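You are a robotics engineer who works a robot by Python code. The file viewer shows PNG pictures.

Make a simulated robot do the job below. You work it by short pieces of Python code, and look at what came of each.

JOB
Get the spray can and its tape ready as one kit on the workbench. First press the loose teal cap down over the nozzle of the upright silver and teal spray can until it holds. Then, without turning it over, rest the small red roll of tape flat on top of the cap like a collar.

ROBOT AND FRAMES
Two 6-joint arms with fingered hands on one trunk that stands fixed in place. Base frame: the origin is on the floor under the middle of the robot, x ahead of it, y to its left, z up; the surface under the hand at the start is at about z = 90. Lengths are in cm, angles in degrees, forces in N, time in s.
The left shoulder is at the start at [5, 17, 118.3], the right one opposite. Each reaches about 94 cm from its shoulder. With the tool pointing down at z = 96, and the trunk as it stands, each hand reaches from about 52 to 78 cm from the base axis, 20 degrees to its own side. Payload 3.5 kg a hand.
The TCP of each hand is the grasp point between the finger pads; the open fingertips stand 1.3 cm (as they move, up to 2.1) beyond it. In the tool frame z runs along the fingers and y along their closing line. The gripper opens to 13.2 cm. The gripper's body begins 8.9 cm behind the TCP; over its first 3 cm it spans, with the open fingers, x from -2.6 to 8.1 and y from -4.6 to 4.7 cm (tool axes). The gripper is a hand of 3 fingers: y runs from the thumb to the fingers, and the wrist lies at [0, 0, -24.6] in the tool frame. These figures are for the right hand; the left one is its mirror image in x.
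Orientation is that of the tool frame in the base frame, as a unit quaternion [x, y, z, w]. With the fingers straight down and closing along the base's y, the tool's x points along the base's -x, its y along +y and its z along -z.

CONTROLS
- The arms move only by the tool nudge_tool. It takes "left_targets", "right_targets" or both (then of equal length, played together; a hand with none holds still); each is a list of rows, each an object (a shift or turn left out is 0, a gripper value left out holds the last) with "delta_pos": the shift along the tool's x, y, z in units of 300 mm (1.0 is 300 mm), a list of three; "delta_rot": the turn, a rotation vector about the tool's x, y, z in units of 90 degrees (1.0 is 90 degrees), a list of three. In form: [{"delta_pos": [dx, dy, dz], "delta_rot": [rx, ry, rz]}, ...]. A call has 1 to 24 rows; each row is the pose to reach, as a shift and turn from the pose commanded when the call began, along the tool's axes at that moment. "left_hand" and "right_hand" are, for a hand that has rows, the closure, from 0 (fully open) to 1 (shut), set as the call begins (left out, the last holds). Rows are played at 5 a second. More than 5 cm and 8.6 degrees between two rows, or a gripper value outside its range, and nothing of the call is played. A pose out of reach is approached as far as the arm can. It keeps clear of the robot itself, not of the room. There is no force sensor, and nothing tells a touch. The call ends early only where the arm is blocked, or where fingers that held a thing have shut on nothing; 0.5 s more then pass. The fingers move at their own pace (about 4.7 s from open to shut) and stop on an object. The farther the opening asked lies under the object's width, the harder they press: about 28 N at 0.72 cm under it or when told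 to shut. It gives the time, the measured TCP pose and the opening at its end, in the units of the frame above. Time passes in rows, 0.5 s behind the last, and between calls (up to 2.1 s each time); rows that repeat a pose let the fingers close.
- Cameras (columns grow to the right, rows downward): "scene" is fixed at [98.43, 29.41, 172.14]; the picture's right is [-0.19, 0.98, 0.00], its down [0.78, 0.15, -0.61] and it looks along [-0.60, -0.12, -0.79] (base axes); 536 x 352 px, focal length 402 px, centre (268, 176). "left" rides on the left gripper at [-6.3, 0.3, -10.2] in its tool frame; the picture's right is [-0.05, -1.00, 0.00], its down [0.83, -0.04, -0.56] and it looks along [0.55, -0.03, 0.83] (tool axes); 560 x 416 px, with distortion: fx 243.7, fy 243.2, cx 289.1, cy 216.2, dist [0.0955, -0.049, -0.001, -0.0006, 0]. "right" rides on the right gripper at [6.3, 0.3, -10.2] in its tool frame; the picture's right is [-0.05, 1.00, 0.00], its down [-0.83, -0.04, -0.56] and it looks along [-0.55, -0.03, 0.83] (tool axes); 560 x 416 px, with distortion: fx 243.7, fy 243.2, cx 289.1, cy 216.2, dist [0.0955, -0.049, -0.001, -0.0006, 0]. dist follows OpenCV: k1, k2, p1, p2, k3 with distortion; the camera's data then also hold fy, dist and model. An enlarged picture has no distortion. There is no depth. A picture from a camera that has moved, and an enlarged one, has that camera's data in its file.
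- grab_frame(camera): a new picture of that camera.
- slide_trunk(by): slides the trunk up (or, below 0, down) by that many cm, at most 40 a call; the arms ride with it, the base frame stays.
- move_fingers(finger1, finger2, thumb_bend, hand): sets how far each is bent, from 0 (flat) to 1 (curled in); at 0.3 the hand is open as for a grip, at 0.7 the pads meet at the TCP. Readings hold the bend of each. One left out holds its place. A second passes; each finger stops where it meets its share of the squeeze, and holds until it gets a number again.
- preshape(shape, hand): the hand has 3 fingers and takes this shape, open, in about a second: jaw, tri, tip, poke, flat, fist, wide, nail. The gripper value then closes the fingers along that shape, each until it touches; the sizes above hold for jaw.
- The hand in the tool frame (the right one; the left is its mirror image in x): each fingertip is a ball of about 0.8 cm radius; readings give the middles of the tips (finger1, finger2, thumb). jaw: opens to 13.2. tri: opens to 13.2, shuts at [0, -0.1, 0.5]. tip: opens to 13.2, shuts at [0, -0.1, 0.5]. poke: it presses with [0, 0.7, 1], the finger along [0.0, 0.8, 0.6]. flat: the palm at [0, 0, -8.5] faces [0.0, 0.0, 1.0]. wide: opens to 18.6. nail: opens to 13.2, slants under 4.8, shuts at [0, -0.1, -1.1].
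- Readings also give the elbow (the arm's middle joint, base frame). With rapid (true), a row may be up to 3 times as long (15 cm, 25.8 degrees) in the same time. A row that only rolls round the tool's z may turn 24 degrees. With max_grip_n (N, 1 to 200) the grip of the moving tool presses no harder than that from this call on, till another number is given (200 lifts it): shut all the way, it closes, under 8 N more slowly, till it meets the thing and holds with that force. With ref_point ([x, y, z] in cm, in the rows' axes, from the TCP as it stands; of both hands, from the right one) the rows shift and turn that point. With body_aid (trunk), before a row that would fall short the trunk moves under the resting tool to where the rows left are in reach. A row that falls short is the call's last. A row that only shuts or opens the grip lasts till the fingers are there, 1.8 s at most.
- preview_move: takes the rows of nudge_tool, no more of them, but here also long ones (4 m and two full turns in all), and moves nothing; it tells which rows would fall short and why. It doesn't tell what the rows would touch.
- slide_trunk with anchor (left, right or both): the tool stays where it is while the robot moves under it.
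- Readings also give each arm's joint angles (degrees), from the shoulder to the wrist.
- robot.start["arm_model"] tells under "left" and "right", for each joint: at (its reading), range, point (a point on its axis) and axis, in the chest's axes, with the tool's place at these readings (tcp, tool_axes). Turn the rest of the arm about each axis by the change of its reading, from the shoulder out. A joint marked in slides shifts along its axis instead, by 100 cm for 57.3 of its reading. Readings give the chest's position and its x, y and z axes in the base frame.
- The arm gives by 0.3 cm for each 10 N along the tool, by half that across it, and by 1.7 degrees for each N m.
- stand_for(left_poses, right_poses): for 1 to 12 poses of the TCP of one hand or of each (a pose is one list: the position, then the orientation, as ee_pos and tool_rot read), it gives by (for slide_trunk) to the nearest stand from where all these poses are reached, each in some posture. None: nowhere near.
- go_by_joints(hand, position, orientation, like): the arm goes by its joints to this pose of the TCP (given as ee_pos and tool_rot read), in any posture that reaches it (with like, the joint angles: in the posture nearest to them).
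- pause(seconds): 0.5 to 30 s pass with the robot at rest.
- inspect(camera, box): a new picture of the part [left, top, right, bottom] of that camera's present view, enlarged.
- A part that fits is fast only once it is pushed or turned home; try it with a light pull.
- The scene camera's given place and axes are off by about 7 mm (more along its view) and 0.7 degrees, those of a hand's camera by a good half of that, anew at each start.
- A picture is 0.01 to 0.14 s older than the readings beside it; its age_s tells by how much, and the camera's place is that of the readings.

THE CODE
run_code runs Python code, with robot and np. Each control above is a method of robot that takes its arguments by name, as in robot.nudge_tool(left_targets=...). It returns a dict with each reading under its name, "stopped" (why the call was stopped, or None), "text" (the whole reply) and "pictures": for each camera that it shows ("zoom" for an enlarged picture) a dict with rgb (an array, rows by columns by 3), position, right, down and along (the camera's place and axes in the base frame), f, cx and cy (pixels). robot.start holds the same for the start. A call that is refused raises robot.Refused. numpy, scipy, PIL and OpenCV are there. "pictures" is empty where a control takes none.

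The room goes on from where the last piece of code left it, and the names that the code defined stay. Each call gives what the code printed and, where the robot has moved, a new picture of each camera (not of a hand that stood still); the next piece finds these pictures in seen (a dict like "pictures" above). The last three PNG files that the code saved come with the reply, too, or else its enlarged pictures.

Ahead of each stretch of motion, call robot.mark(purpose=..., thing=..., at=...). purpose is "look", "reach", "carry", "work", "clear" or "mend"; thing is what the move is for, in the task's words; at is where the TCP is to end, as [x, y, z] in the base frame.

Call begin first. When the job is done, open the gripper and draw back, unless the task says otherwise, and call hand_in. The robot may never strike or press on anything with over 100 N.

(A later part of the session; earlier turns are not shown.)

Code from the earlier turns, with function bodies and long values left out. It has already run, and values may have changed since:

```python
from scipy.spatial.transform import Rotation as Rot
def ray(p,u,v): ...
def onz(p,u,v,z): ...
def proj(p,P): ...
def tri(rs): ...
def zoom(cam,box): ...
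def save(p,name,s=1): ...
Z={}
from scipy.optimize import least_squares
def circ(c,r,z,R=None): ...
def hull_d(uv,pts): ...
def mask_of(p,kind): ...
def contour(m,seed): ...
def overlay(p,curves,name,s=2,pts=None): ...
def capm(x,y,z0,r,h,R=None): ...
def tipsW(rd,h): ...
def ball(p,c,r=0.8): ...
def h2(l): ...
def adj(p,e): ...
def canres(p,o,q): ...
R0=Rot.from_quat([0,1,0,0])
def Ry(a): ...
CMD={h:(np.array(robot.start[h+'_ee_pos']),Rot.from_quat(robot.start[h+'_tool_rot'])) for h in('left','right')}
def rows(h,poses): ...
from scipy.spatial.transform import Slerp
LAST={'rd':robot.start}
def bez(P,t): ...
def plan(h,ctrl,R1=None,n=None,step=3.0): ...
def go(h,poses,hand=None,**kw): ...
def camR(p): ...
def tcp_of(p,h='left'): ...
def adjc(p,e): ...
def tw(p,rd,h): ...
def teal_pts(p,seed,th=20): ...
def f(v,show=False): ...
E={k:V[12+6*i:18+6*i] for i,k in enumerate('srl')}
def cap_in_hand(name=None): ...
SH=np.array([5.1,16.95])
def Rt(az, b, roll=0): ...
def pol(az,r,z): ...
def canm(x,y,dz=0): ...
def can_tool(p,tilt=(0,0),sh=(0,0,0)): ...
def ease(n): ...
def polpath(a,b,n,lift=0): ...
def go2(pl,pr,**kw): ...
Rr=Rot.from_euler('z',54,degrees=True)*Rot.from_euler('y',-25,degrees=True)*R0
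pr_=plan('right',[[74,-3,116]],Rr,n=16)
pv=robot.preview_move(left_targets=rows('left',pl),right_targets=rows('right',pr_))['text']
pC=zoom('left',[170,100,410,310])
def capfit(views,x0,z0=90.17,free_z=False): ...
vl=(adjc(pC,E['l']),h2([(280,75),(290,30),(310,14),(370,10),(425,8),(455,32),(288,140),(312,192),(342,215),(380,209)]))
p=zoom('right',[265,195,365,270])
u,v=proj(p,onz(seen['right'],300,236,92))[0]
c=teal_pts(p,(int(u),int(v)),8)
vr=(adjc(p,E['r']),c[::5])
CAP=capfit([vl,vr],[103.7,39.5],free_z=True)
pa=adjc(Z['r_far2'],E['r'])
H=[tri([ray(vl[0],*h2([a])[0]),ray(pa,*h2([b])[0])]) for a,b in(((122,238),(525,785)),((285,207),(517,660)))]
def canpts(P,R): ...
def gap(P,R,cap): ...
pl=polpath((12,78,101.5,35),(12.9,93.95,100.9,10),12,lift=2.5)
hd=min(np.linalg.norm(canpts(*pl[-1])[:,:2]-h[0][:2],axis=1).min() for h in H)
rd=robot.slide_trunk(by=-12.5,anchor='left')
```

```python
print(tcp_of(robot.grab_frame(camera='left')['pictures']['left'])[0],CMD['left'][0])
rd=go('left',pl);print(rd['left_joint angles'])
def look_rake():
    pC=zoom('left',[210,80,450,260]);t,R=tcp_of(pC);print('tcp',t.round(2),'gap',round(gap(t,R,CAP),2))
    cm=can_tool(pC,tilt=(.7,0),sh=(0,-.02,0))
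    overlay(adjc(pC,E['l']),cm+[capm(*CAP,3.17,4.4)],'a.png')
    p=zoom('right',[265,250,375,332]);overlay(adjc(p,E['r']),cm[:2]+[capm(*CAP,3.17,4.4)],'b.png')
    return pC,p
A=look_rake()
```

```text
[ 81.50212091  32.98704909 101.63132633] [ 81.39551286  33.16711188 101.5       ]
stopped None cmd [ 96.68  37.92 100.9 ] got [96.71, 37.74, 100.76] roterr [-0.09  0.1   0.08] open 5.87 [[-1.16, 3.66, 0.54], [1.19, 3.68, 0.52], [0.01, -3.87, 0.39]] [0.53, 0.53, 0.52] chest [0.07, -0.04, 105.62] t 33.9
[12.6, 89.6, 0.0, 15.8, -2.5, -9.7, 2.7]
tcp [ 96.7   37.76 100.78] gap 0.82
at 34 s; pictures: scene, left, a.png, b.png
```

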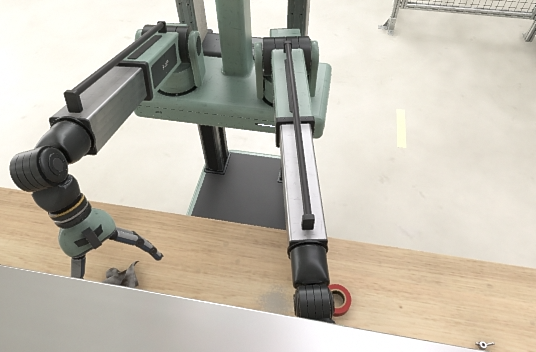

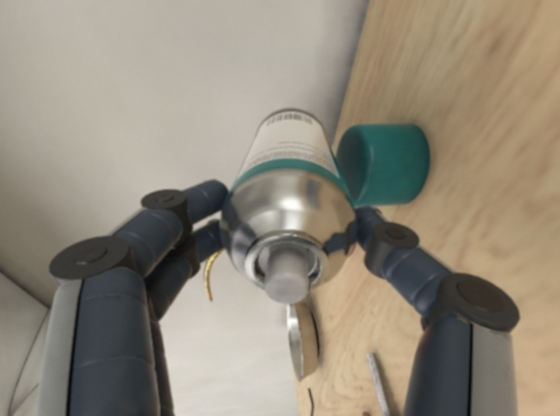

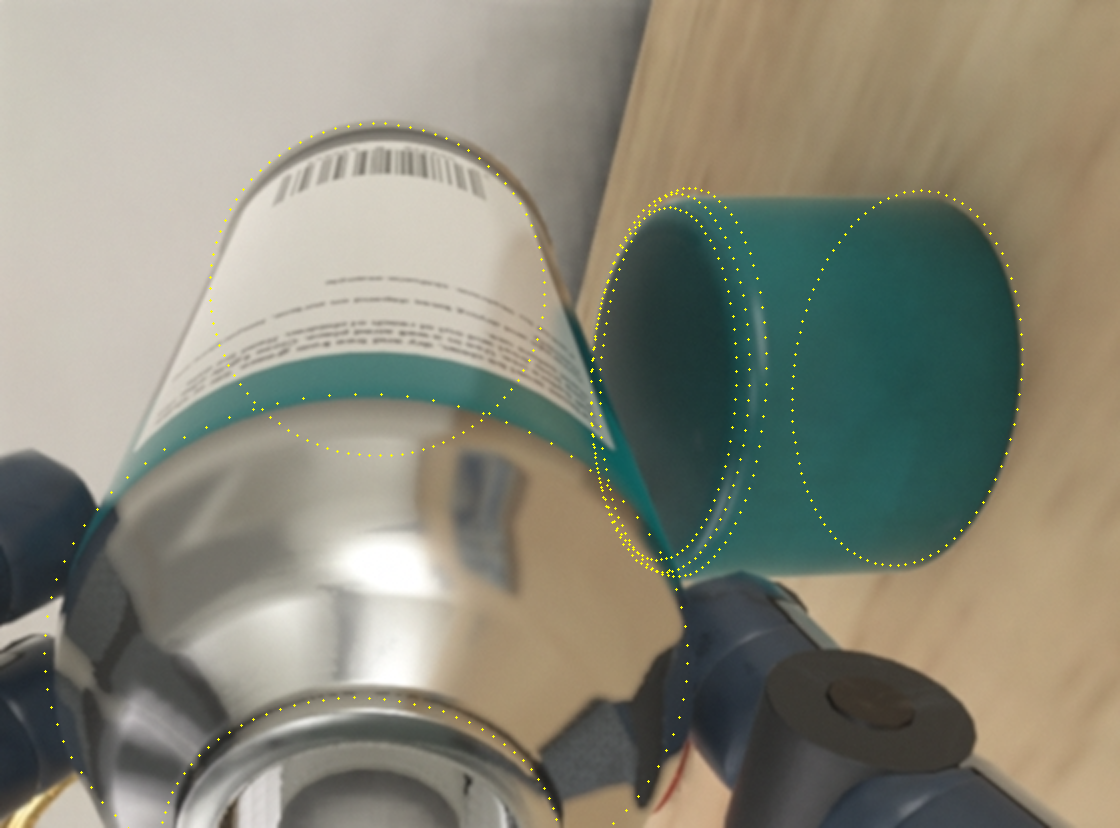

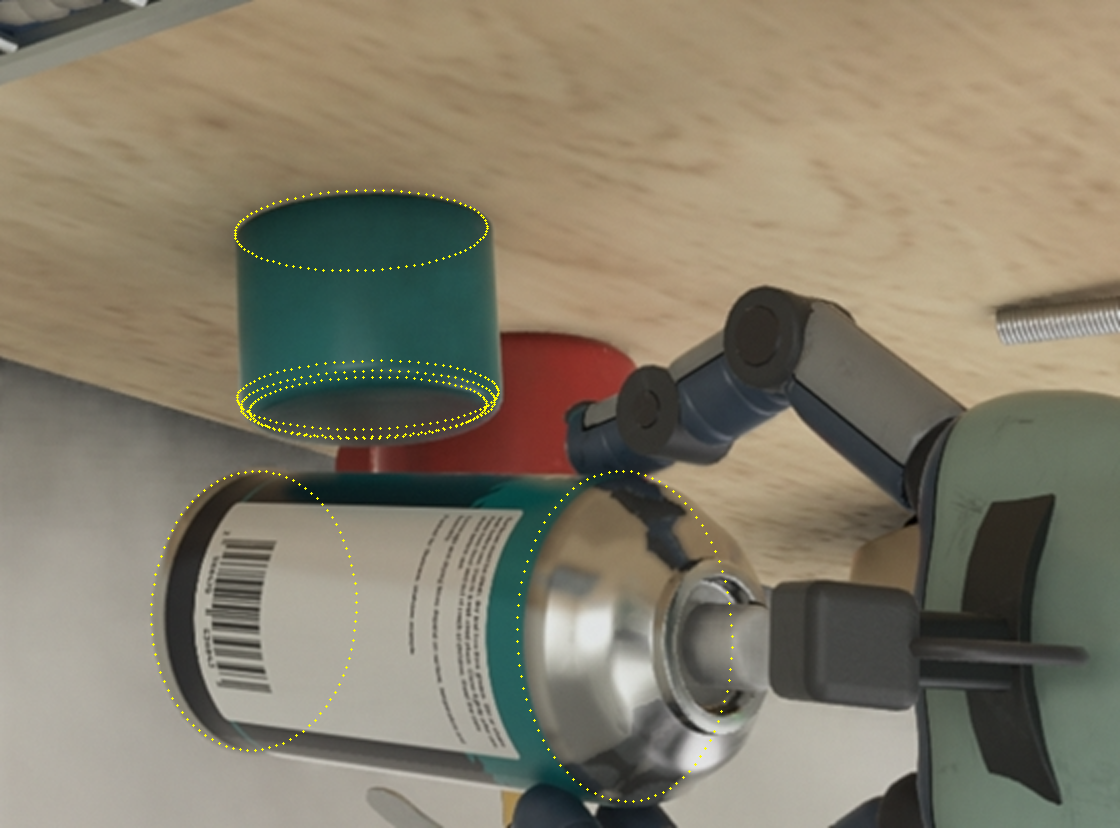

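```python
pl=polpath((12.9,93.95,100.9,10),(13.05,94.1,99.72,10),4)+polpath((13.05,94.1,99.72,10),(13.05,91.1,99.68,10),7)
robot.mark(purpose='mend',thing='loose teal cap',at=pl[-1][0].tolist())
rd=go('left',pl);print(rd['left_joint angles'])
A=look_rake()
```

```text
stopped None cmd [93.85 37.52 99.68] got [96.54, 37.77, 100.28] roterr [-0.19  0.2   0.16] open 5.87 [[-1.16, 3.66, 0.54], [1.19, 3.68, 0.52], [0.01, -3.87, 0.39]] [0.53, 0.53, 0.52] chest [0.07, -0.04, 105.62] t 35.3
[12.7, 89.3, 0.0, 15.8, -2.2, -9.4, 2.4]
tcp [ 96.53  37.75 100.33] gap 0.33
at 35 s; pictures: scene, left, a.png, b.png
```

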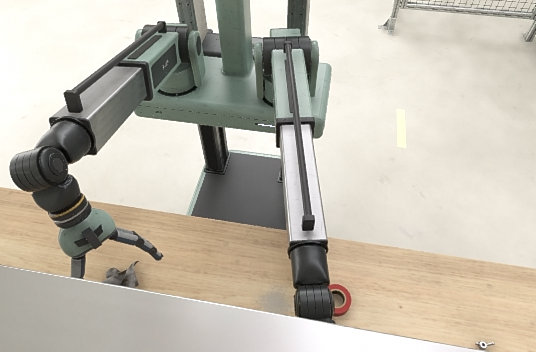

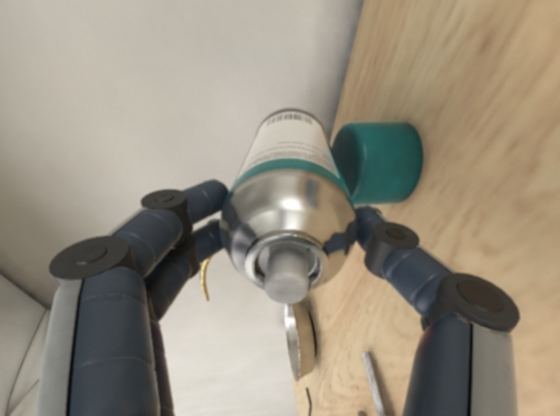

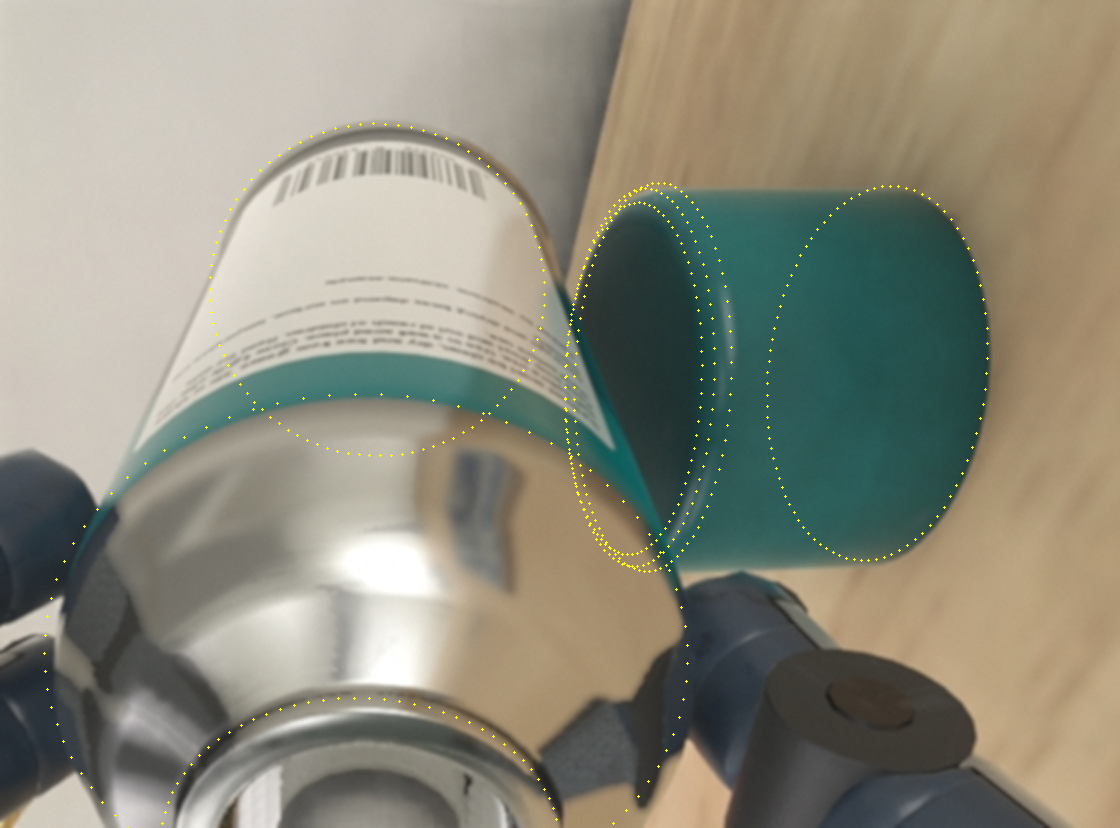

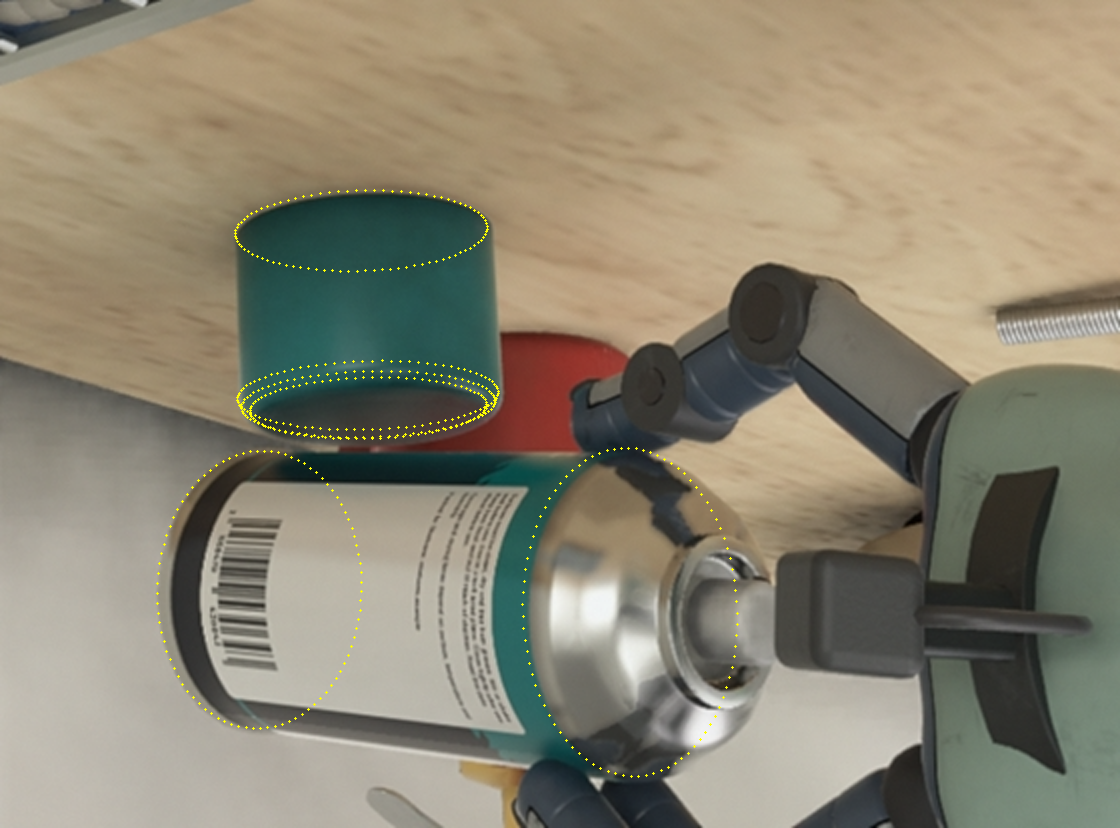

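```python
print(rd['text'])
def cmd_probe(h='left'):
    import re
    tx=robot.preview_move(**{h+'_targets':[dict(delta_pos=[0,0,0])]})['text']
    T=np.array(eval(re.search(r'\(base frame\): (\[\[.*\]\])',tx).group(1)))
    return tx,(T-CMD[h][1].apply(LAST['rd'][h+'_fingertips'])).mean(0)
print(cmd_probe());print([p[0].round(2) for p in pl[:4]])
```

```text
clock: 35.3
left_ee_pos: [96.54, 37.77, 100.28]
left_tool_rot: [0.476, 0.602, 0.502, 0.399]
left_opening: 5.87
left_shape: jaw
left_bend: [0.53, 0.53, 0.52]
left_fingertips: [[-1.16, 3.66, 0.54], [1.19, 3.68, 0.52], [0.01, -3.87, 0.39]]
left_joint angles: [12.7, 89.3, 0.0, 15.8, -2.2, -9.4, 2.4]
left_elbow: [62.93, 29.82, 104.84]
left hand out of reach, approached as far as the arm can: row 3 (row 3: joint 3 at its end (1 is at the shoulder); short by 0.5 cm and 0.0 degrees)
right_ee_pos: [73.82, -2.93, 103.84]
right_tool_rot: [-0.445, 0.869, 0.097, 0.192]
right_opening: 13.19
right_shape: jaw
right_bend: [0.3, 0.3, 0.3]
right_fingertips: [[1.21, 7.41, 0.48], [-1.2, 7.42, 0.45], [-0.02, -7.5, 0.41]]
right_joint angles: [-5.1, 108.1, 0.0, 13.8, 18.6, -91.0, -136.0]
right_elbow: [58.26, -12.43, 123.15]
left joints allow a turn about the tool's z of: [180.0, -170.0]
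trunk travel left (down, up): [-54.3, 16.7]
chest position: [0.07, -0.04, 105.62]
chest axes: [[1.0, 0.0, -0.0008], [0.0, 1.0, -0.0004], [0.0008, 0.0004, 1.0]]
('every row is in reach\nleft fingertips at the last pose, as now bent (base frame): [[97.9, 37.0, 104.0], [97.4, 39.3, 104.0], [96.3, 37.8, 96.5]]', array([ 96.54364779,  37.86751224, 100.44483565]))
[array([ 96.7 ,  37.97, 100.69]), array([ 96.72,  38.06, 100.31]), array([96.75, 38.15, 99.93]), array([96.77, 38.2 , 99.72])]
at 35 s; pictures: scene
```

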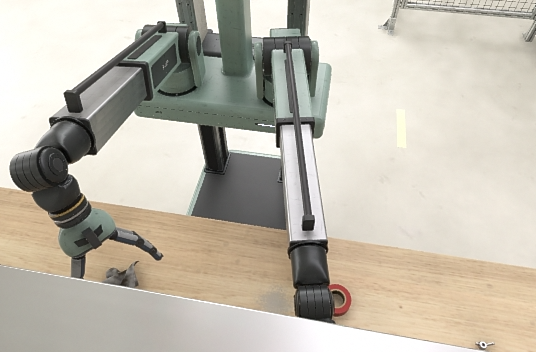

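```python
CMD['left']=(np.array([96.55,37.87,100.44]),Rt(13.03,10))
pl=polpath((12.9,93.78,100.44,10),(13.05,93.75,99.75,10),3)+polpath((13.05,93.75,99.75,10),(13.05,90.75,99.7,10),7)
pv=robot.preview_move(left_targets=rows('left',pl))['text'];print(pv);assert 'every row is in reach' in pv
robot.mark(purpose='mend',thing='loose teal cap',at=pl[-1][0].tolist())
rd=go('left',pl);print(rd['left_joint angles'],'out of reach' in rd['text'])
A=look_rake()
```

```text
every row is in reach
left fingertips at the last pose, as now bent (base frame): [[94.9, 36.6, 103.2], [94.3, 38.9, 103.2], [93.2, 37.4, 95.8]]
stopped None cmd [93.51 37.44 99.7 ] got [93.43, 37.48, 99.82] roterr [-0.12 -0.08 -0.01] open 5.85 [[-1.16, 3.66, 0.54], [1.19, 3.68, 0.52], [0.01, -3.87, 0.39]] [0.53, 0.53, 0.52] chest [0.05, -0.05, 105.62] t 37.6
[13.0, 88.7, 0.0, 14.0, -0.7, -8.6, 0.8] False
tcp [93.57 37.45 99.69] gap -0.38
at 38 s; pictures: scene, left, a.png, b.png
```

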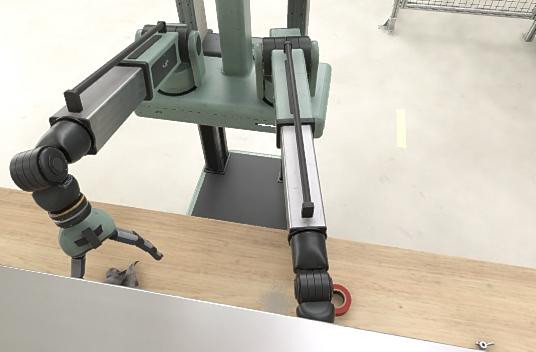

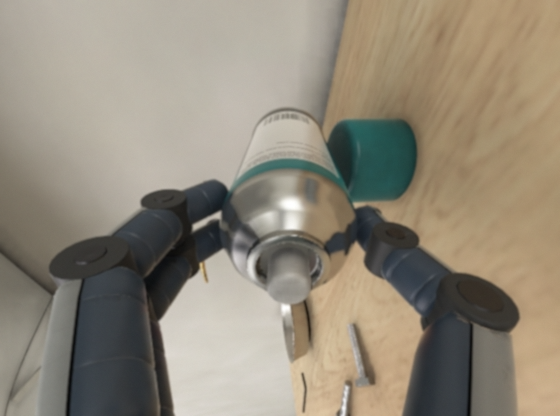

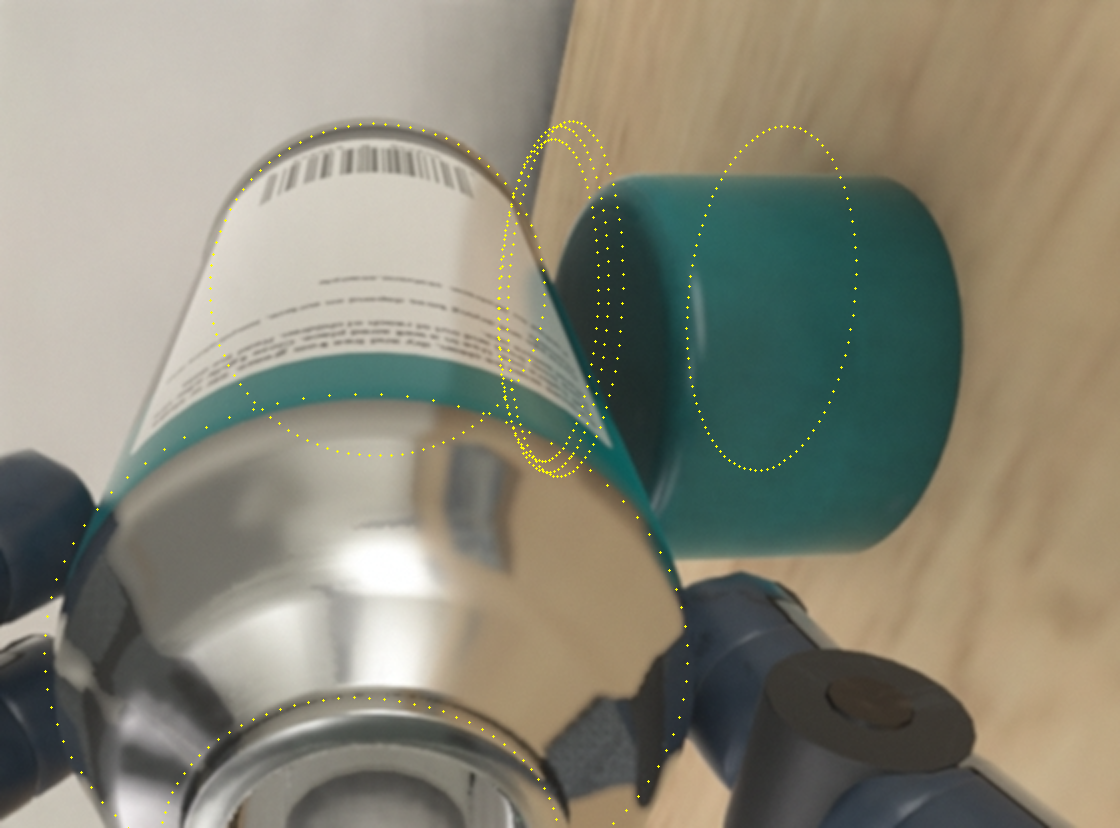

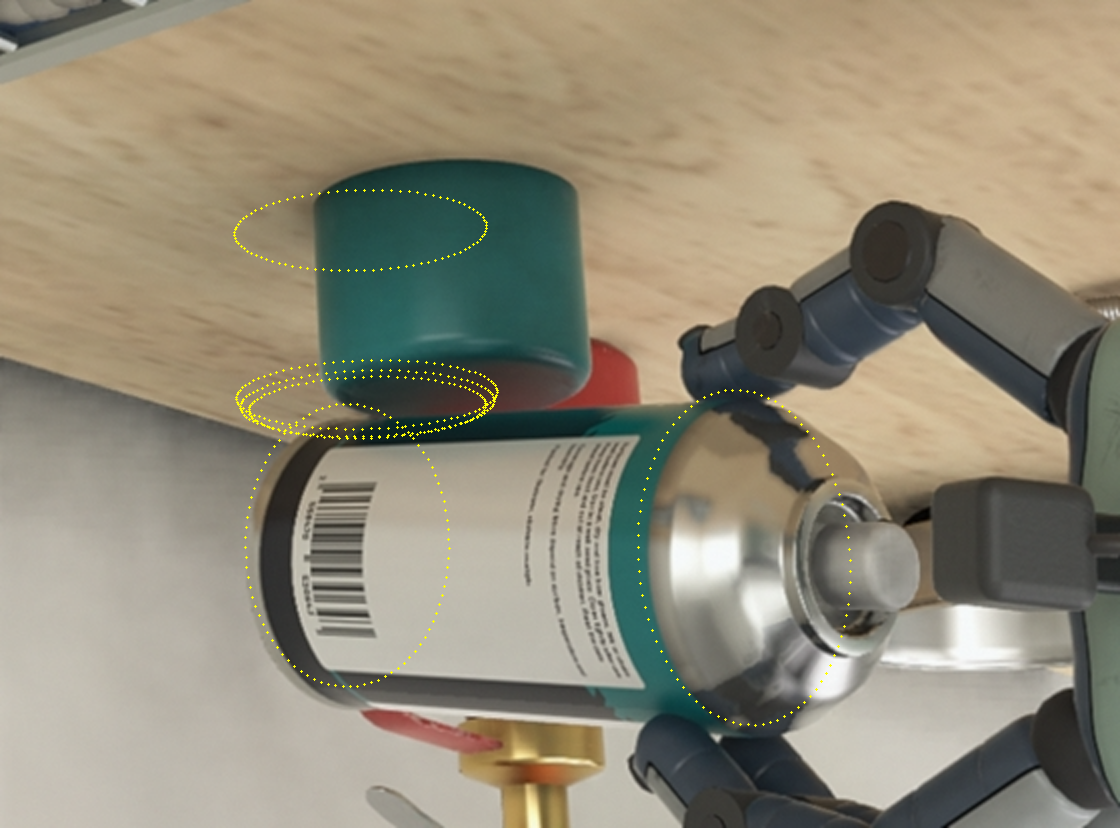

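```python
SC=11.2
def rake_pose(az,rc,zc,b):
    B=np.radians(b);return pol(az,rc-SC*np.cos(B)+3.2*np.sin(B),zc+SC*np.sin(B)+3.2*np.cos(B)),Rt(az,b)
B=np.radians(10);rc0=90.75+SC*np.cos(B)-3.2*np.sin(B);zc0=99.7-SC*np.sin(B)-3.2*np.cos(B);print(rc0,zc0)
def rakepath(a,b,n):
    a=np.array(a,float);b=np.array(b,float);return [rake_pose(*(a+(b-a)*s)) for s in ease(n)]
K1=(11.5,86,zc0+.05,18)
pl=rakepath((13.05,rc0,zc0,10),K1,14)
pv=robot.preview_move(left_targets=rows('left',pl))['text'];print(pv);assert 'every row is in reach' in pv
robot.mark(purpose='mend',thing='loose teal cap',at=pl[-1][0].tolist())
rd=go('left',pl);print(rd['left_joint angles'],'out of reach' in rd['text'])
CAP=pol(11.5,83,90.17)
pC=zoom('left',[210,80,450,260]);print(tcp_of(pC)[0]);overlay(adjc(pC,E['l']),can_tool(pC,tilt=(.7,0))+[capm(*CAP,3.17,4.4)],'a.png')
save(robot.grab_frame(camera='right')['pictures']['right'],'b.png',2)
```

```text
101.22417266520254 94.60375560049131
every row is in reach
left fingertips at the last pose, as now bent (base frame): [[81.7, 31.4, 104.5], [81.2, 33.7, 104.5], [79.1, 32.1, 97.3]]
stopped None cmd [ 79.9   32.17 101.16] got [79.79, 32.31, 101.14] roterr [-0.24 -0.1   0.16] open 5.85 [[-1.16, 3.66, 0.54], [1.19, 3.68, 0.52], [0.01, -3.87, 0.39]] [0.53, 0.53, 0.52] chest [0.02, -0.06, 105.62] t 41.3
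[11.6, 93.4, 0.0, 6.3, 0.2, -21.4, 0.1] False
[ 79.81244961  32.3150008  101.1772948 ]
at 41 s; pictures: scene, left, a.png, b.png
```

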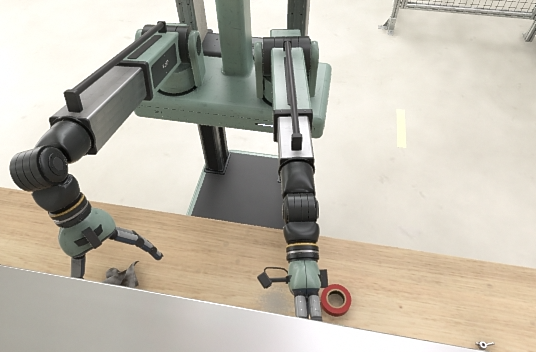

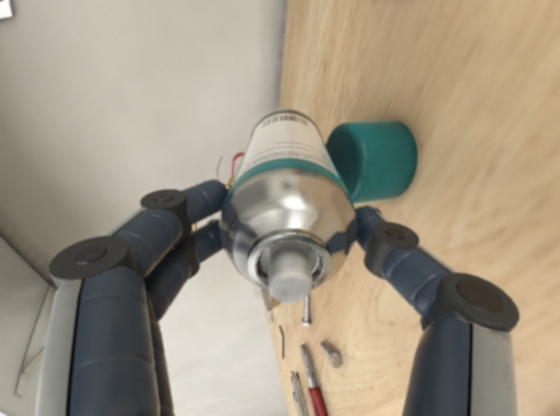

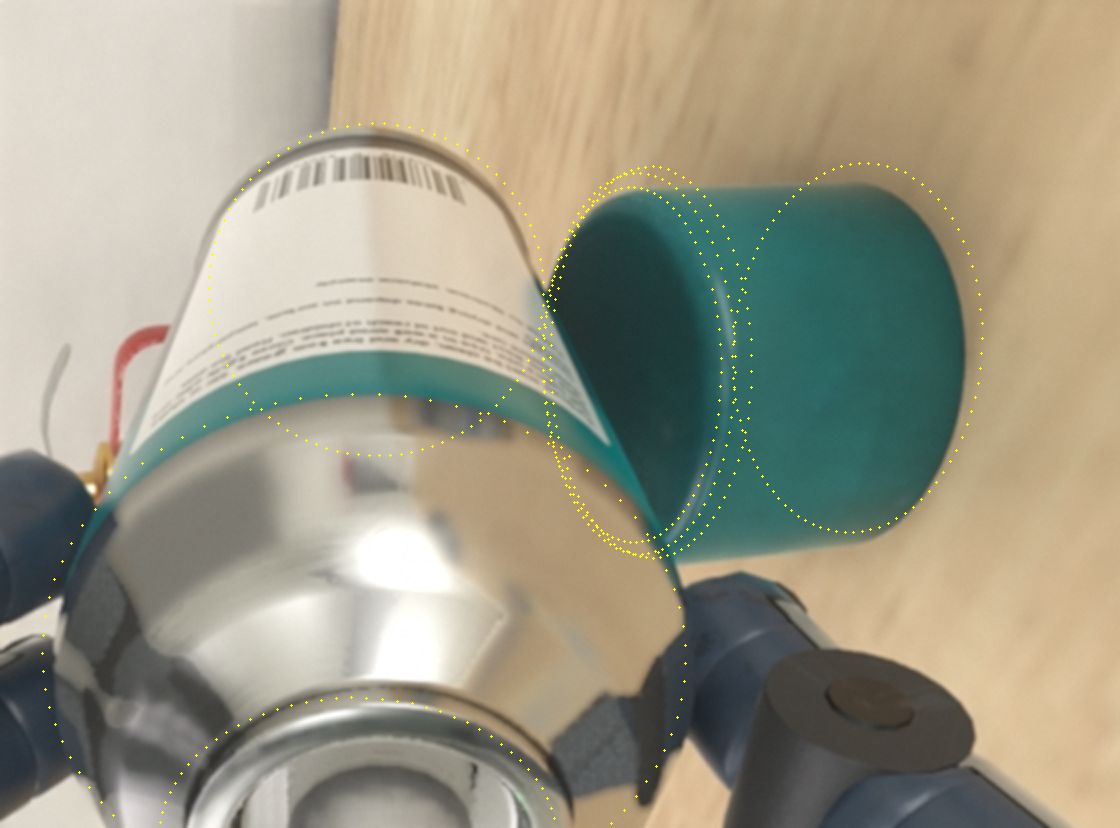

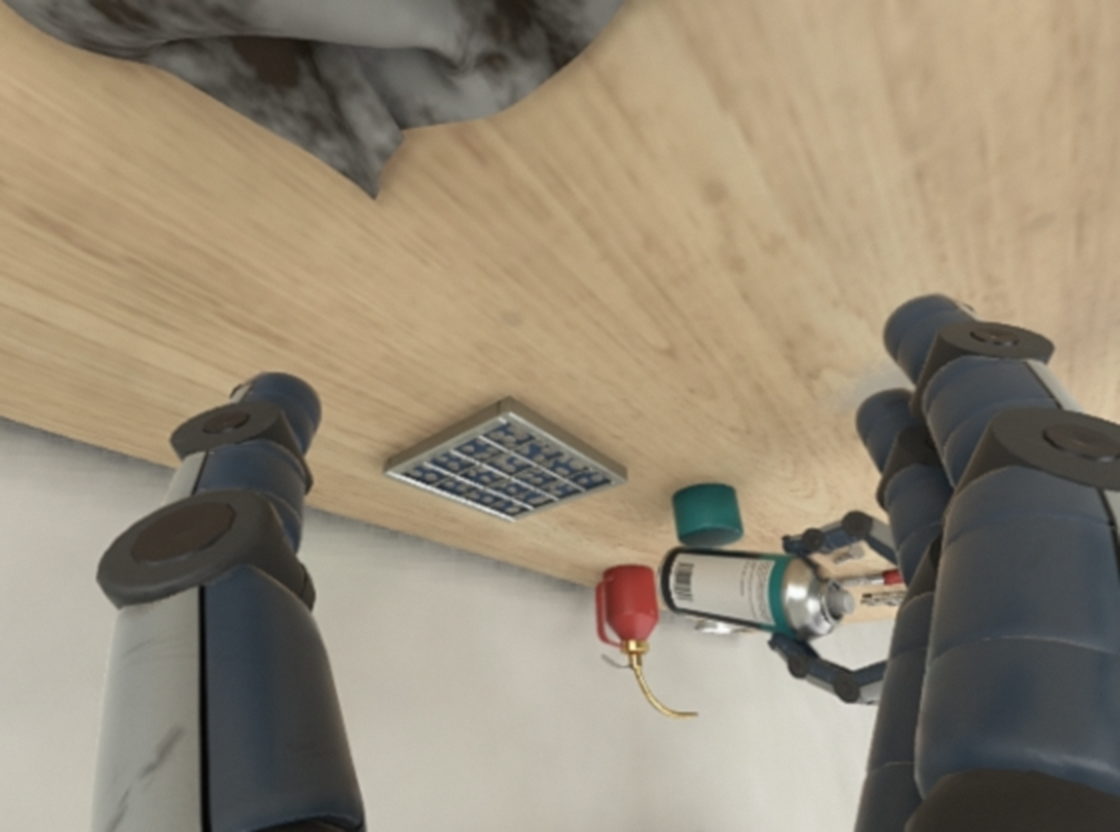

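```python
K2=(9,68.3,zc0+.2,37)
pl=rakepath(K1,K2,16)
pv=robot.preview_move(left_targets=rows('left',pl))['text'];print(pv);assert 'every row is in reach' in pv
robot.mark(purpose='mend',thing='loose teal cap',at=pl[-1][0].tolist())
rd=go('left',pl);print(rd['left_joint angles'],'out of reach' in rd['text'])
CAP=pol(9,65.5,90.17)
pC=zoom('left',[210,80,450,260]);print(tcp_of(pC)[0]);overlay(adjc(pC,E['l']),can_tool(pC,tilt=(0,0))+[capm(*CAP,3.17,4.4)],'a.png')
```

```text
every row is in reach
left fingertips at the last pose, as now bent (base frame): [[68.4, 25.9, 106.7], [68.0, 28.2, 106.7], [63.6, 26.3, 100.7]]
stopped None cmd [ 65.63  26.54 104.1 ] got [65.44, 26.63, 104.12] roterr [-0.29  0.07 -0.07] open 5.83 [[-1.16, 3.66, 0.54], [1.19, 3.68, 0.52], [0.01, -3.87, 0.39]] [0.53, 0.53, 0.52] chest [0.03, -0.06, 105.62] t 44.9
[9.3, 107.8, 0.0, 1.0, 0.6, -54.9, -0.4] False
[ 65.57624067  26.6076099  104.13285574]
at 45 s; pictures: scene, left, a.png
```

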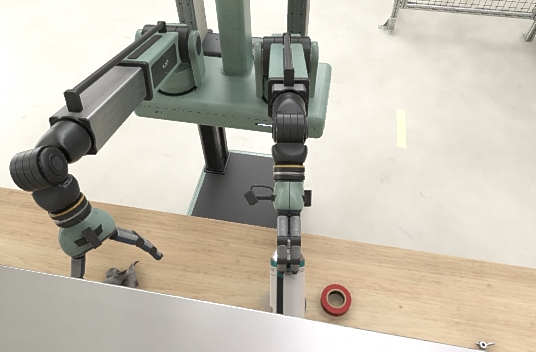

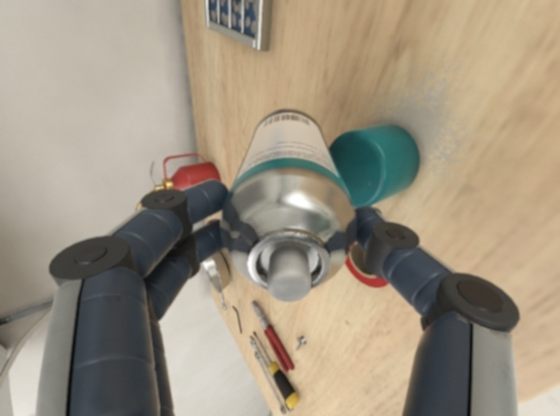

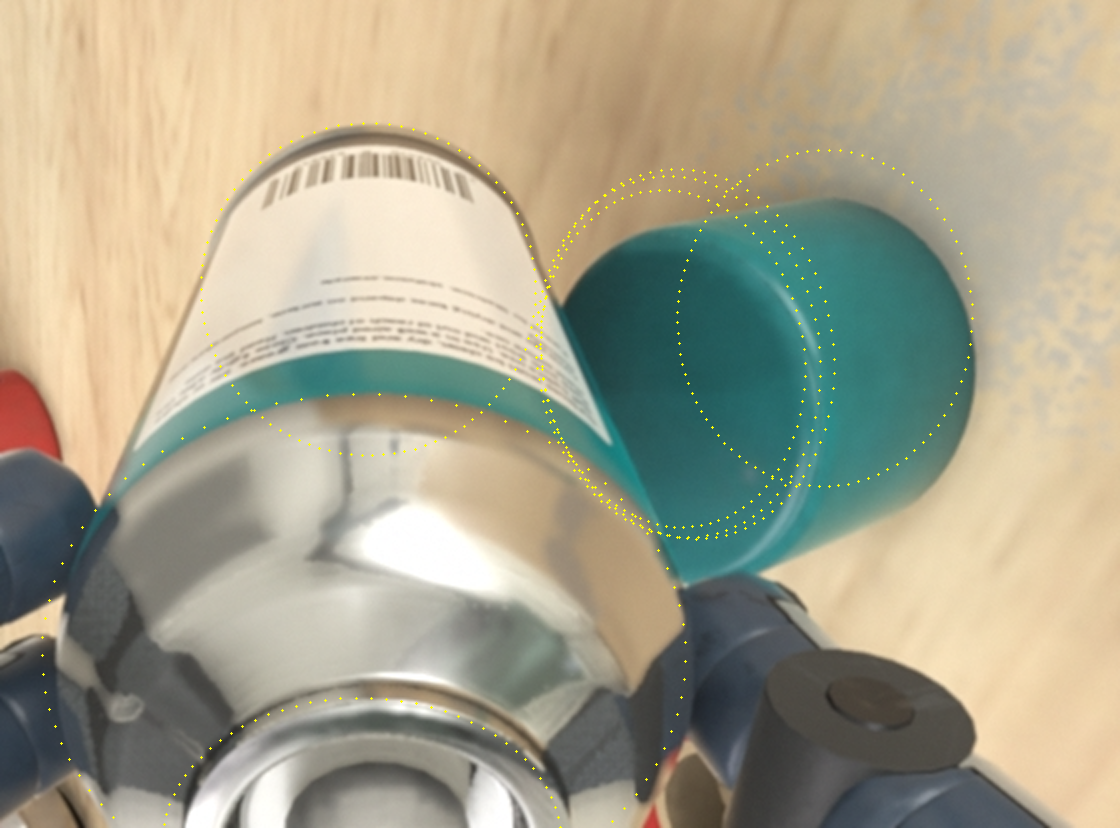

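```python
CAP=np.array([69.7,28.1,90.17])
robot.mark(purpose='mend',thing='spray can',at=[56,14,102.0])
rd=robot.slide_trunk(by=12.5);LAST['rd']=rd;print(rd['left_ee_pos'],rd['right_ee_pos'],rd['left_opening'],rd['stopped'])
for h in CMD: 
    tx,c=cmd_probe(h);print(h,c,CMD[h][0]);CMD[h]=(c,CMD[h][1])
d=CMD['left'][0][:2]-SH
pl=polpath((9,np.linalg.norm(d),CMD['left'][0][2],37),(-3.3,51,102.9,90),16,lift=1.0)
print([round(gap(P,R,CAP),1) for P,R in pl])
Rr=Rot.from_euler('z',80,degrees=True)*Rot.from_euler('y',-15,degrees=True)*R0
pr_=plan('right',[[62,-10,114],[55,-10,106]],Rr,n=16)
pv=robot.preview_move(left_targets=rows('left',pl),right_targets=rows('right',pr_))['text'];print(pv)
assert 'every row is in reach' in pv and min(gap(P,R,CAP) for P,R in pl)>2
rd=go2(pl,pr_)
pC=zoom('left',[170,100,410,310]);print(tcp_of(pC)[0]);overlay(adjc(pC,E['l']),can_tool(pC),'a.png')
overlay(adjc(robot.grab_frame(camera='right')['pictures']['right'],E['r']),can_tool(pC),'b.png')
```

```text
[65.57, 26.64, 116.52] [73.66, -3.06, 116.18] 5.83 None
left [ 65.56663511  26.6508854  116.63378885] [ 65.62661845  26.53647459 104.09971749]
right [ 73.83063322  -2.95798375 116.20340875] [ 74.  -3. 116.]
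[np.float64(11.7), np.float64(11.0), np.float64(10.2), np.float64(9.2), np.float64(8.1), np.float64(7.3), np.float64(6.7), np.float64(6.3), np.float64(6.3), np.float64(6.9), np.float64(8.1), np.float64(9.5), np.float64(10.9), np.float64(12.0), np.float64(12.9), np.float64(13.4)]
every row is in reach
left fingertips at the last pose, as now bent (base frame): [[59.6, 12.6, 102.4], [59.8, 15.0, 102.4], [52.1, 14.2, 102.5]]
right fingertips at the last pose, as now bent (base frame): [[47.6, -9.8, 105.1], [48.0, -7.5, 105.8], [62.5, -11.2, 105.6]]
clock: 50.9
left_ee_pos: [55.98, 13.87, 103.0]
left_tool_rot: [0.728, 0.685, 0.0, 0.002]
left_opening: 5.83
left_shape: jaw
left_bend: [0.53, 0.53, 0.52]
left_fingertips: [[-1.16, 3.66, 0.54], [1.19, 3.68, 0.52], [0.01, -3.87, 0.39]]
left_joint angles: [-3.5, 100.5, 0.0, 5.7, 0.2, -100.4, 0.1]
left_elbow: [46.12, 14.55, 125.9]
right_ee_pos: [54.9, -10.05, 106.03]
right_tool_rot: [-0.637, 0.759, 0.085, 0.101]
right_opening: 13.19
right_shape: jaw
right_bend: [0.3, 0.3, 0.3]
right_fingertips: [[1.21, 7.41, 0.48], [-1.2, 7.42, 0.45], [-0.02, -7.5, 0.41]]
right_joint angles: [-0.6, 103.5, 0.0, 4.7, 15.2, -100.2, -166.3]
right_elbow: [44.1, -16.38, 127.42]
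left joints allow a turn about the tool's z of: [170.0, -170.0]
right joints allow a turn about the tool's z of: [330.0, 0.0]
trunk travel left (down, up): [-66.8, 4.2]
chest position: [0.0, -0.05, 118.13]
chest axes: [[1.0, 0.0, -0.0003], [0.0, 1.0, 0.0], [0.0003, 0.0, 1.0]]
[ 56.1641308   13.83423289 103.00782071]
at 51 s; pictures: scene, right, left, a.png, b.png
```

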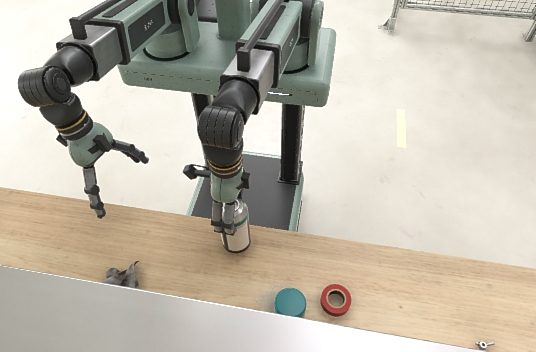

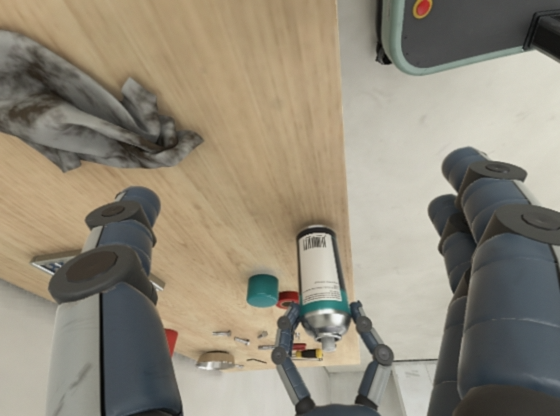

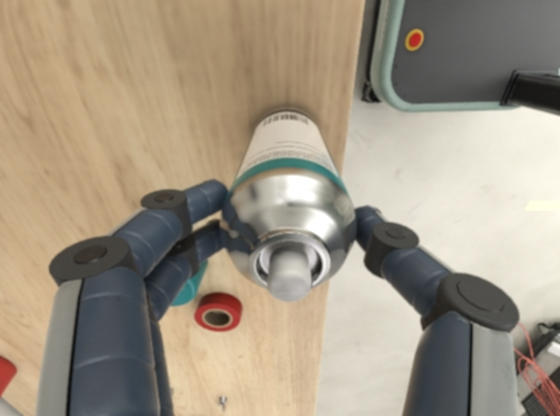

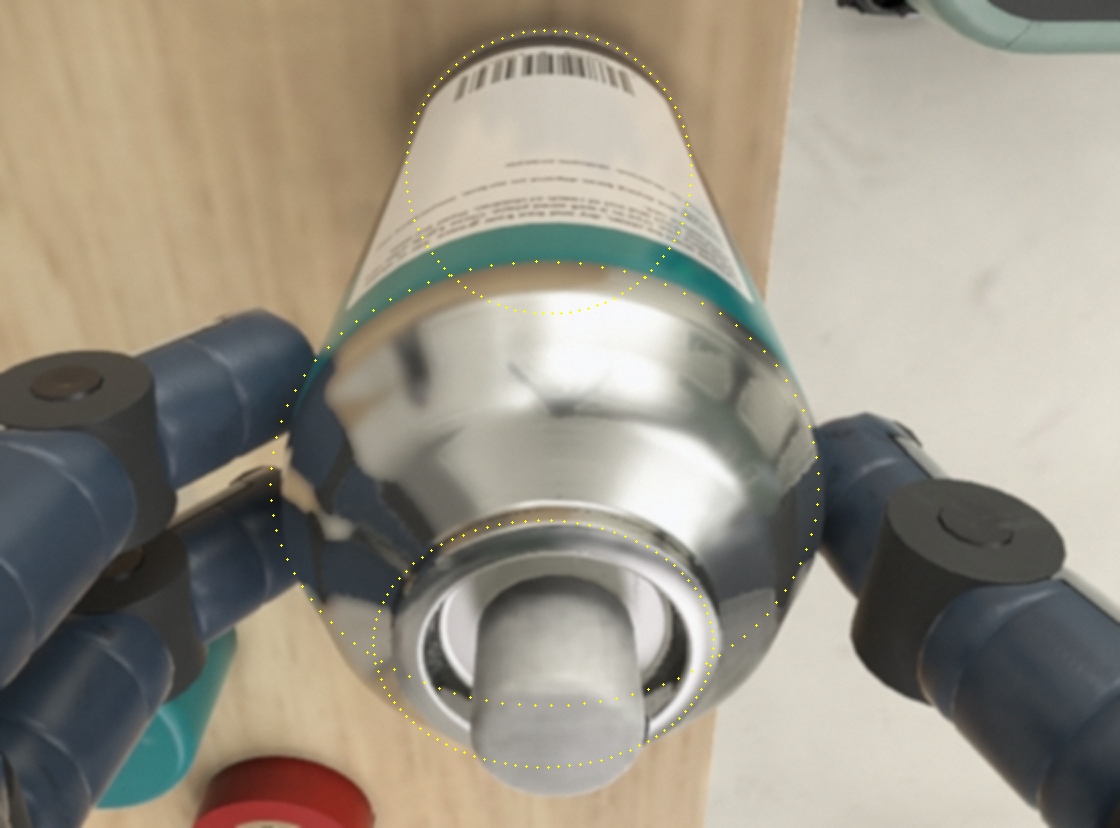

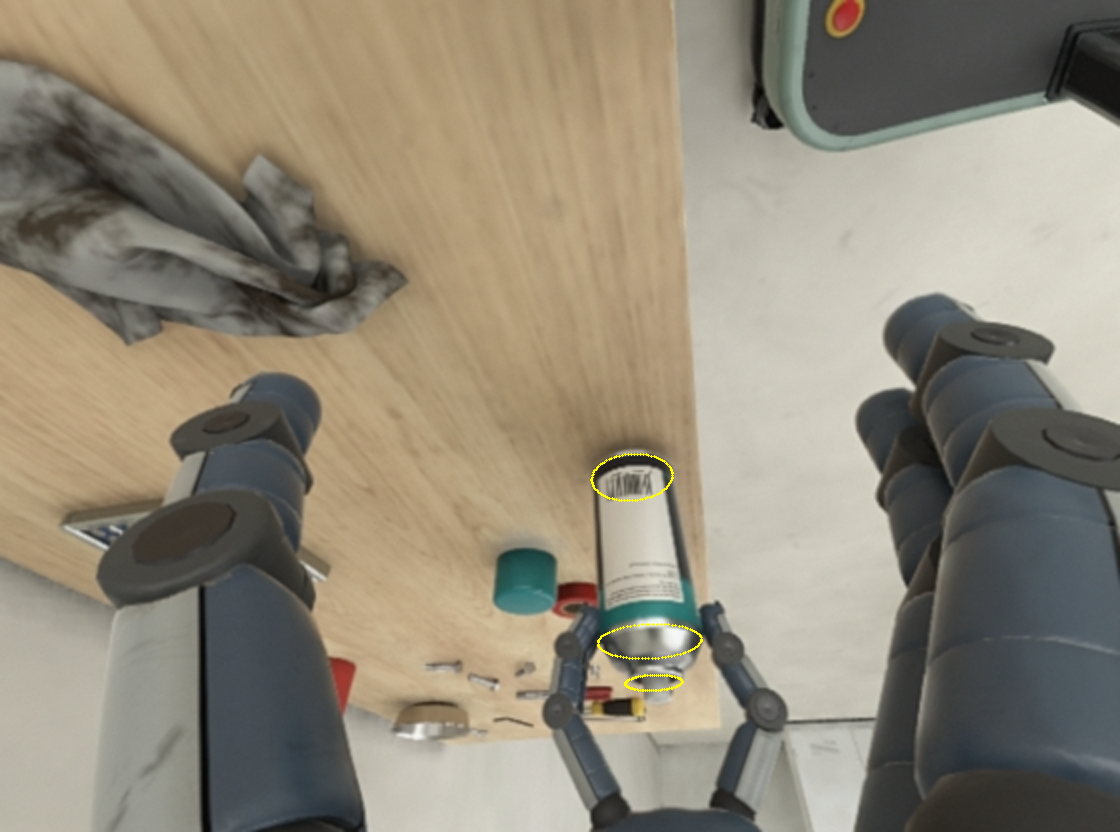

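```python
def capview(cam,key,x0,half=45,th=8):
    p0=robot.grab_frame(camera=cam)['pictures'][cam];u,v=proj(adjc(p0,E[key]),[x0[0],x0[1],x0[2]+2.2])[0]
    H,W=p0['rgb'].shape[:2]
    p=zoom(cam,[int(max(0,u-half)),int(max(0,v-half*.7)),int(min(W,u+half)),int(min(H,v+half*.7))]);pa=adjc(p,E[key])
    u,v=proj(pa,[x0[0],x0[1],x0[2]+2.2])[0];return pa,teal_pts(p,(int(u),int(v)),th)[::5]
vs=capview('scene','s',CAP,th=5);vs=(vs[0],vs[1][vs[1][:,1]<np.percentile(vs[1][:,1],65)]);vr=capview('right','r',CAP)
capfit([vs],CAP);capfit([vr],CAP);CAP=capfit([vs,vr],CAP)
robot.mark(purpose='mend',thing='spray can',at=[56,14,101.85])
p0=CMD['left'][0].copy()
go('left',plan('left',[[p0[0],p0[1],101.85]],n=4))
robot.mark(purpose='clear',thing='spray can',at=[56,14,109.5])
go('left',[CMD['left']],hand=0.35)
```

```text
cap [69.45 27.97 90.17] r 65.29 az 9.72 rms 0.23
cap [69.21 27.77 90.17] r 65.02 az 9.58 rms 0.3
cap [69.33 27.97 90.07] r 65.17 az 9.74 rms 0.86
stopped None cmd [ 56.02  14.01 101.85] got [56.03, 13.83, 101.99] roterr [-0.09 -0.24 -0.1 ] open 5.83 [[-1.16, 3.66, 0.54], [1.19, 3.68, 0.52], [0.01, -3.87, 0.39]] [0.52, 0.53, 0.52] chest [-0.02, -0.05, 118.14] t 51.9
stopped None cmd [ 56.02  14.01 101.85] got [56.08, 13.86, 101.9] roterr [-0.09 -0.24 -0.1 ] open 8.4 [[-1.11, 5.07, 0.6], [1.17, 5.03, 0.46], [-0.01, -5.23, 0.41]] [0.44, 0.44, 0.45] chest [-0.02, -0.05, 118.13] t 53.1
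at 53 s; pictures: scene, left, 102_zoom.png, 104_zoom.png
```

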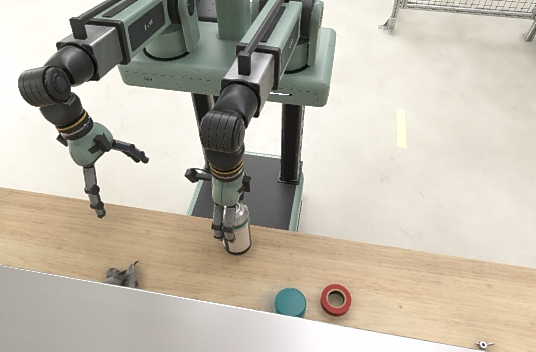

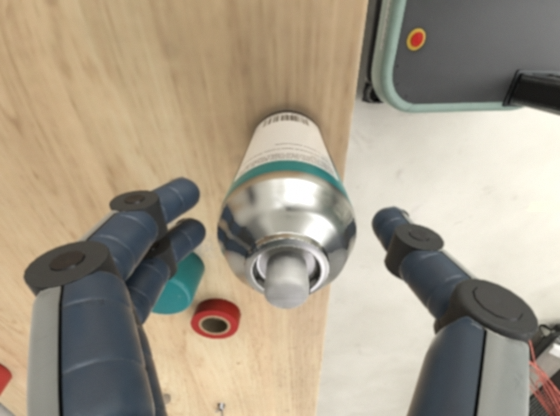

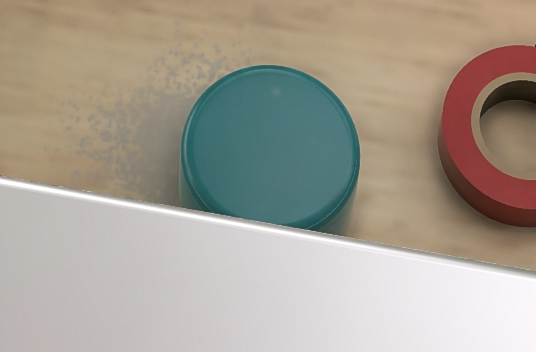

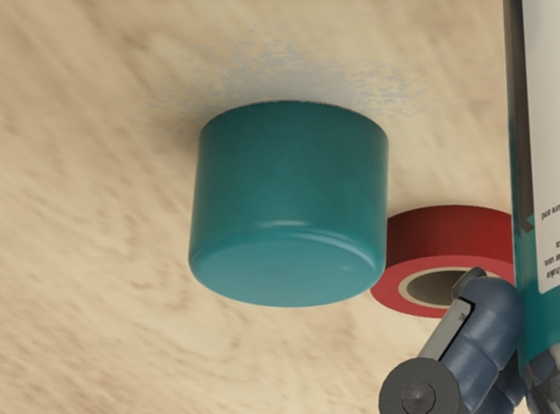

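```python
Z['l_can4']=zoom('left',[170,100,410,310]);print(tcp_of(Z['l_can4'])[0])
overlay(adjc(Z['l_can4'],E['l']),canm(56.1,13.9),'a.png')
def chain(h,segs):
    keep=CMD[h];out=[]
    for ctrl,n in segs:
        C=bez([CMD[h][0]]+ctrl,np.linspace(0,1,200));out.append(C);CMD[h]=(C[-1],CMD[h][1])
    CMD[h]=keep;return np.vstack(out)
def along(h,C,n,R1=None):
    L=np.r_[0,np.cumsum(np.linalg.norm(np.diff(C,axis=0),axis=1)+1e-9)];r0=CMD[h][1]
    sl=Slerp([0,1],Rot.concatenate([r0,R1 if R1 is not None else r0]))
    return [(np.array([np.interp(a*L[-1],L,C[:,k]) for k in range(3)]),sl(min(a,1))) for a in ease(n)]
def arch(h,goal,zup,ztop,zdn,n,R1=None):
    p=CMD[h][0];g=np.array(goal,float)
    return along(h,chain(h,[([[p[0],p[1],zup]],0),([[p[0],p[1],ztop],[g[0],g[1],ztop],[g[0],g[1],zdn]],0),([g],0)]),n,R1)
pl=arch('left',[69.3,28.0,96.5],107,113,100,15)
print([p.round(1).tolist() for p,_ in pl])
pv=robot.preview_move(left_targets=rows('left',pl))['text'];assert 'every row is in reach' in pv
robot.mark(purpose='reach',thing='loose teal cap',at=[69.3,28.0,93.0])
go('left',pl)
p=Z['l_cap2']=zoom('left',[200,110,380,250]);print(tcp_of(p)[0]);pa=adjc(p,E['l'])
c=teal_pts(p,(280,250),10);c=c[c[:,1]>215][::5]
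capfit([(pa,c)],CAP,free_z=True);CAP=capfit([(pa,c)],CAP)
overlay(pa,[capm(*CAP,3.17,4.4)],'b.png',pts=c)
Z['r_can2']=zoom('right',[230,212,420,356]);overlay(adjc(Z['r_can2'],E['r']),canm(56.1,13.9),'c.png')
```

```text
[ 55.99218194  13.91207564 101.81268798]
[[56.0, 14.0, 102.8], [56.0, 14.0, 104.4], [56.0, 14.0, 106.4], [56.4, 14.5, 108.7], [58.1, 16.2, 110.2], [60.2, 18.4, 110.8], [62.4, 20.7, 110.7], [64.6, 23.1, 109.8], [66.6, 25.1, 108.2], [68.1, 26.7, 106.0], [68.9, 27.6, 103.5], [69.3, 28.0, 101.0], [69.3, 28.0, 99.0], [69.3, 28.0, 97.5], [69.3, 28.0, 96.5]]
stopped None cmd [69.3 28.  96.5] got [69.39, 27.93, 96.48] roterr [-0.17 -0.16 -0.1 ] open 8.4 [[-1.11, 5.07, 0.6], [1.17, 5.03, 0.46], [-0.01, -5.23, 0.41]] [0.44, 0.44, 0.45] chest [0.01, -0.03, 118.13] t 56.6
[69.26722887 27.77824288 96.35418777]
cap [69.25 28.1  89.97] r 65.12 az 9.86 rms 0.08
cap [69.25 27.94 90.16] r 65.08 az 9.72 rms 0.29
at 57 s; pictures: scene, left, a.png, b.png, c.png
```

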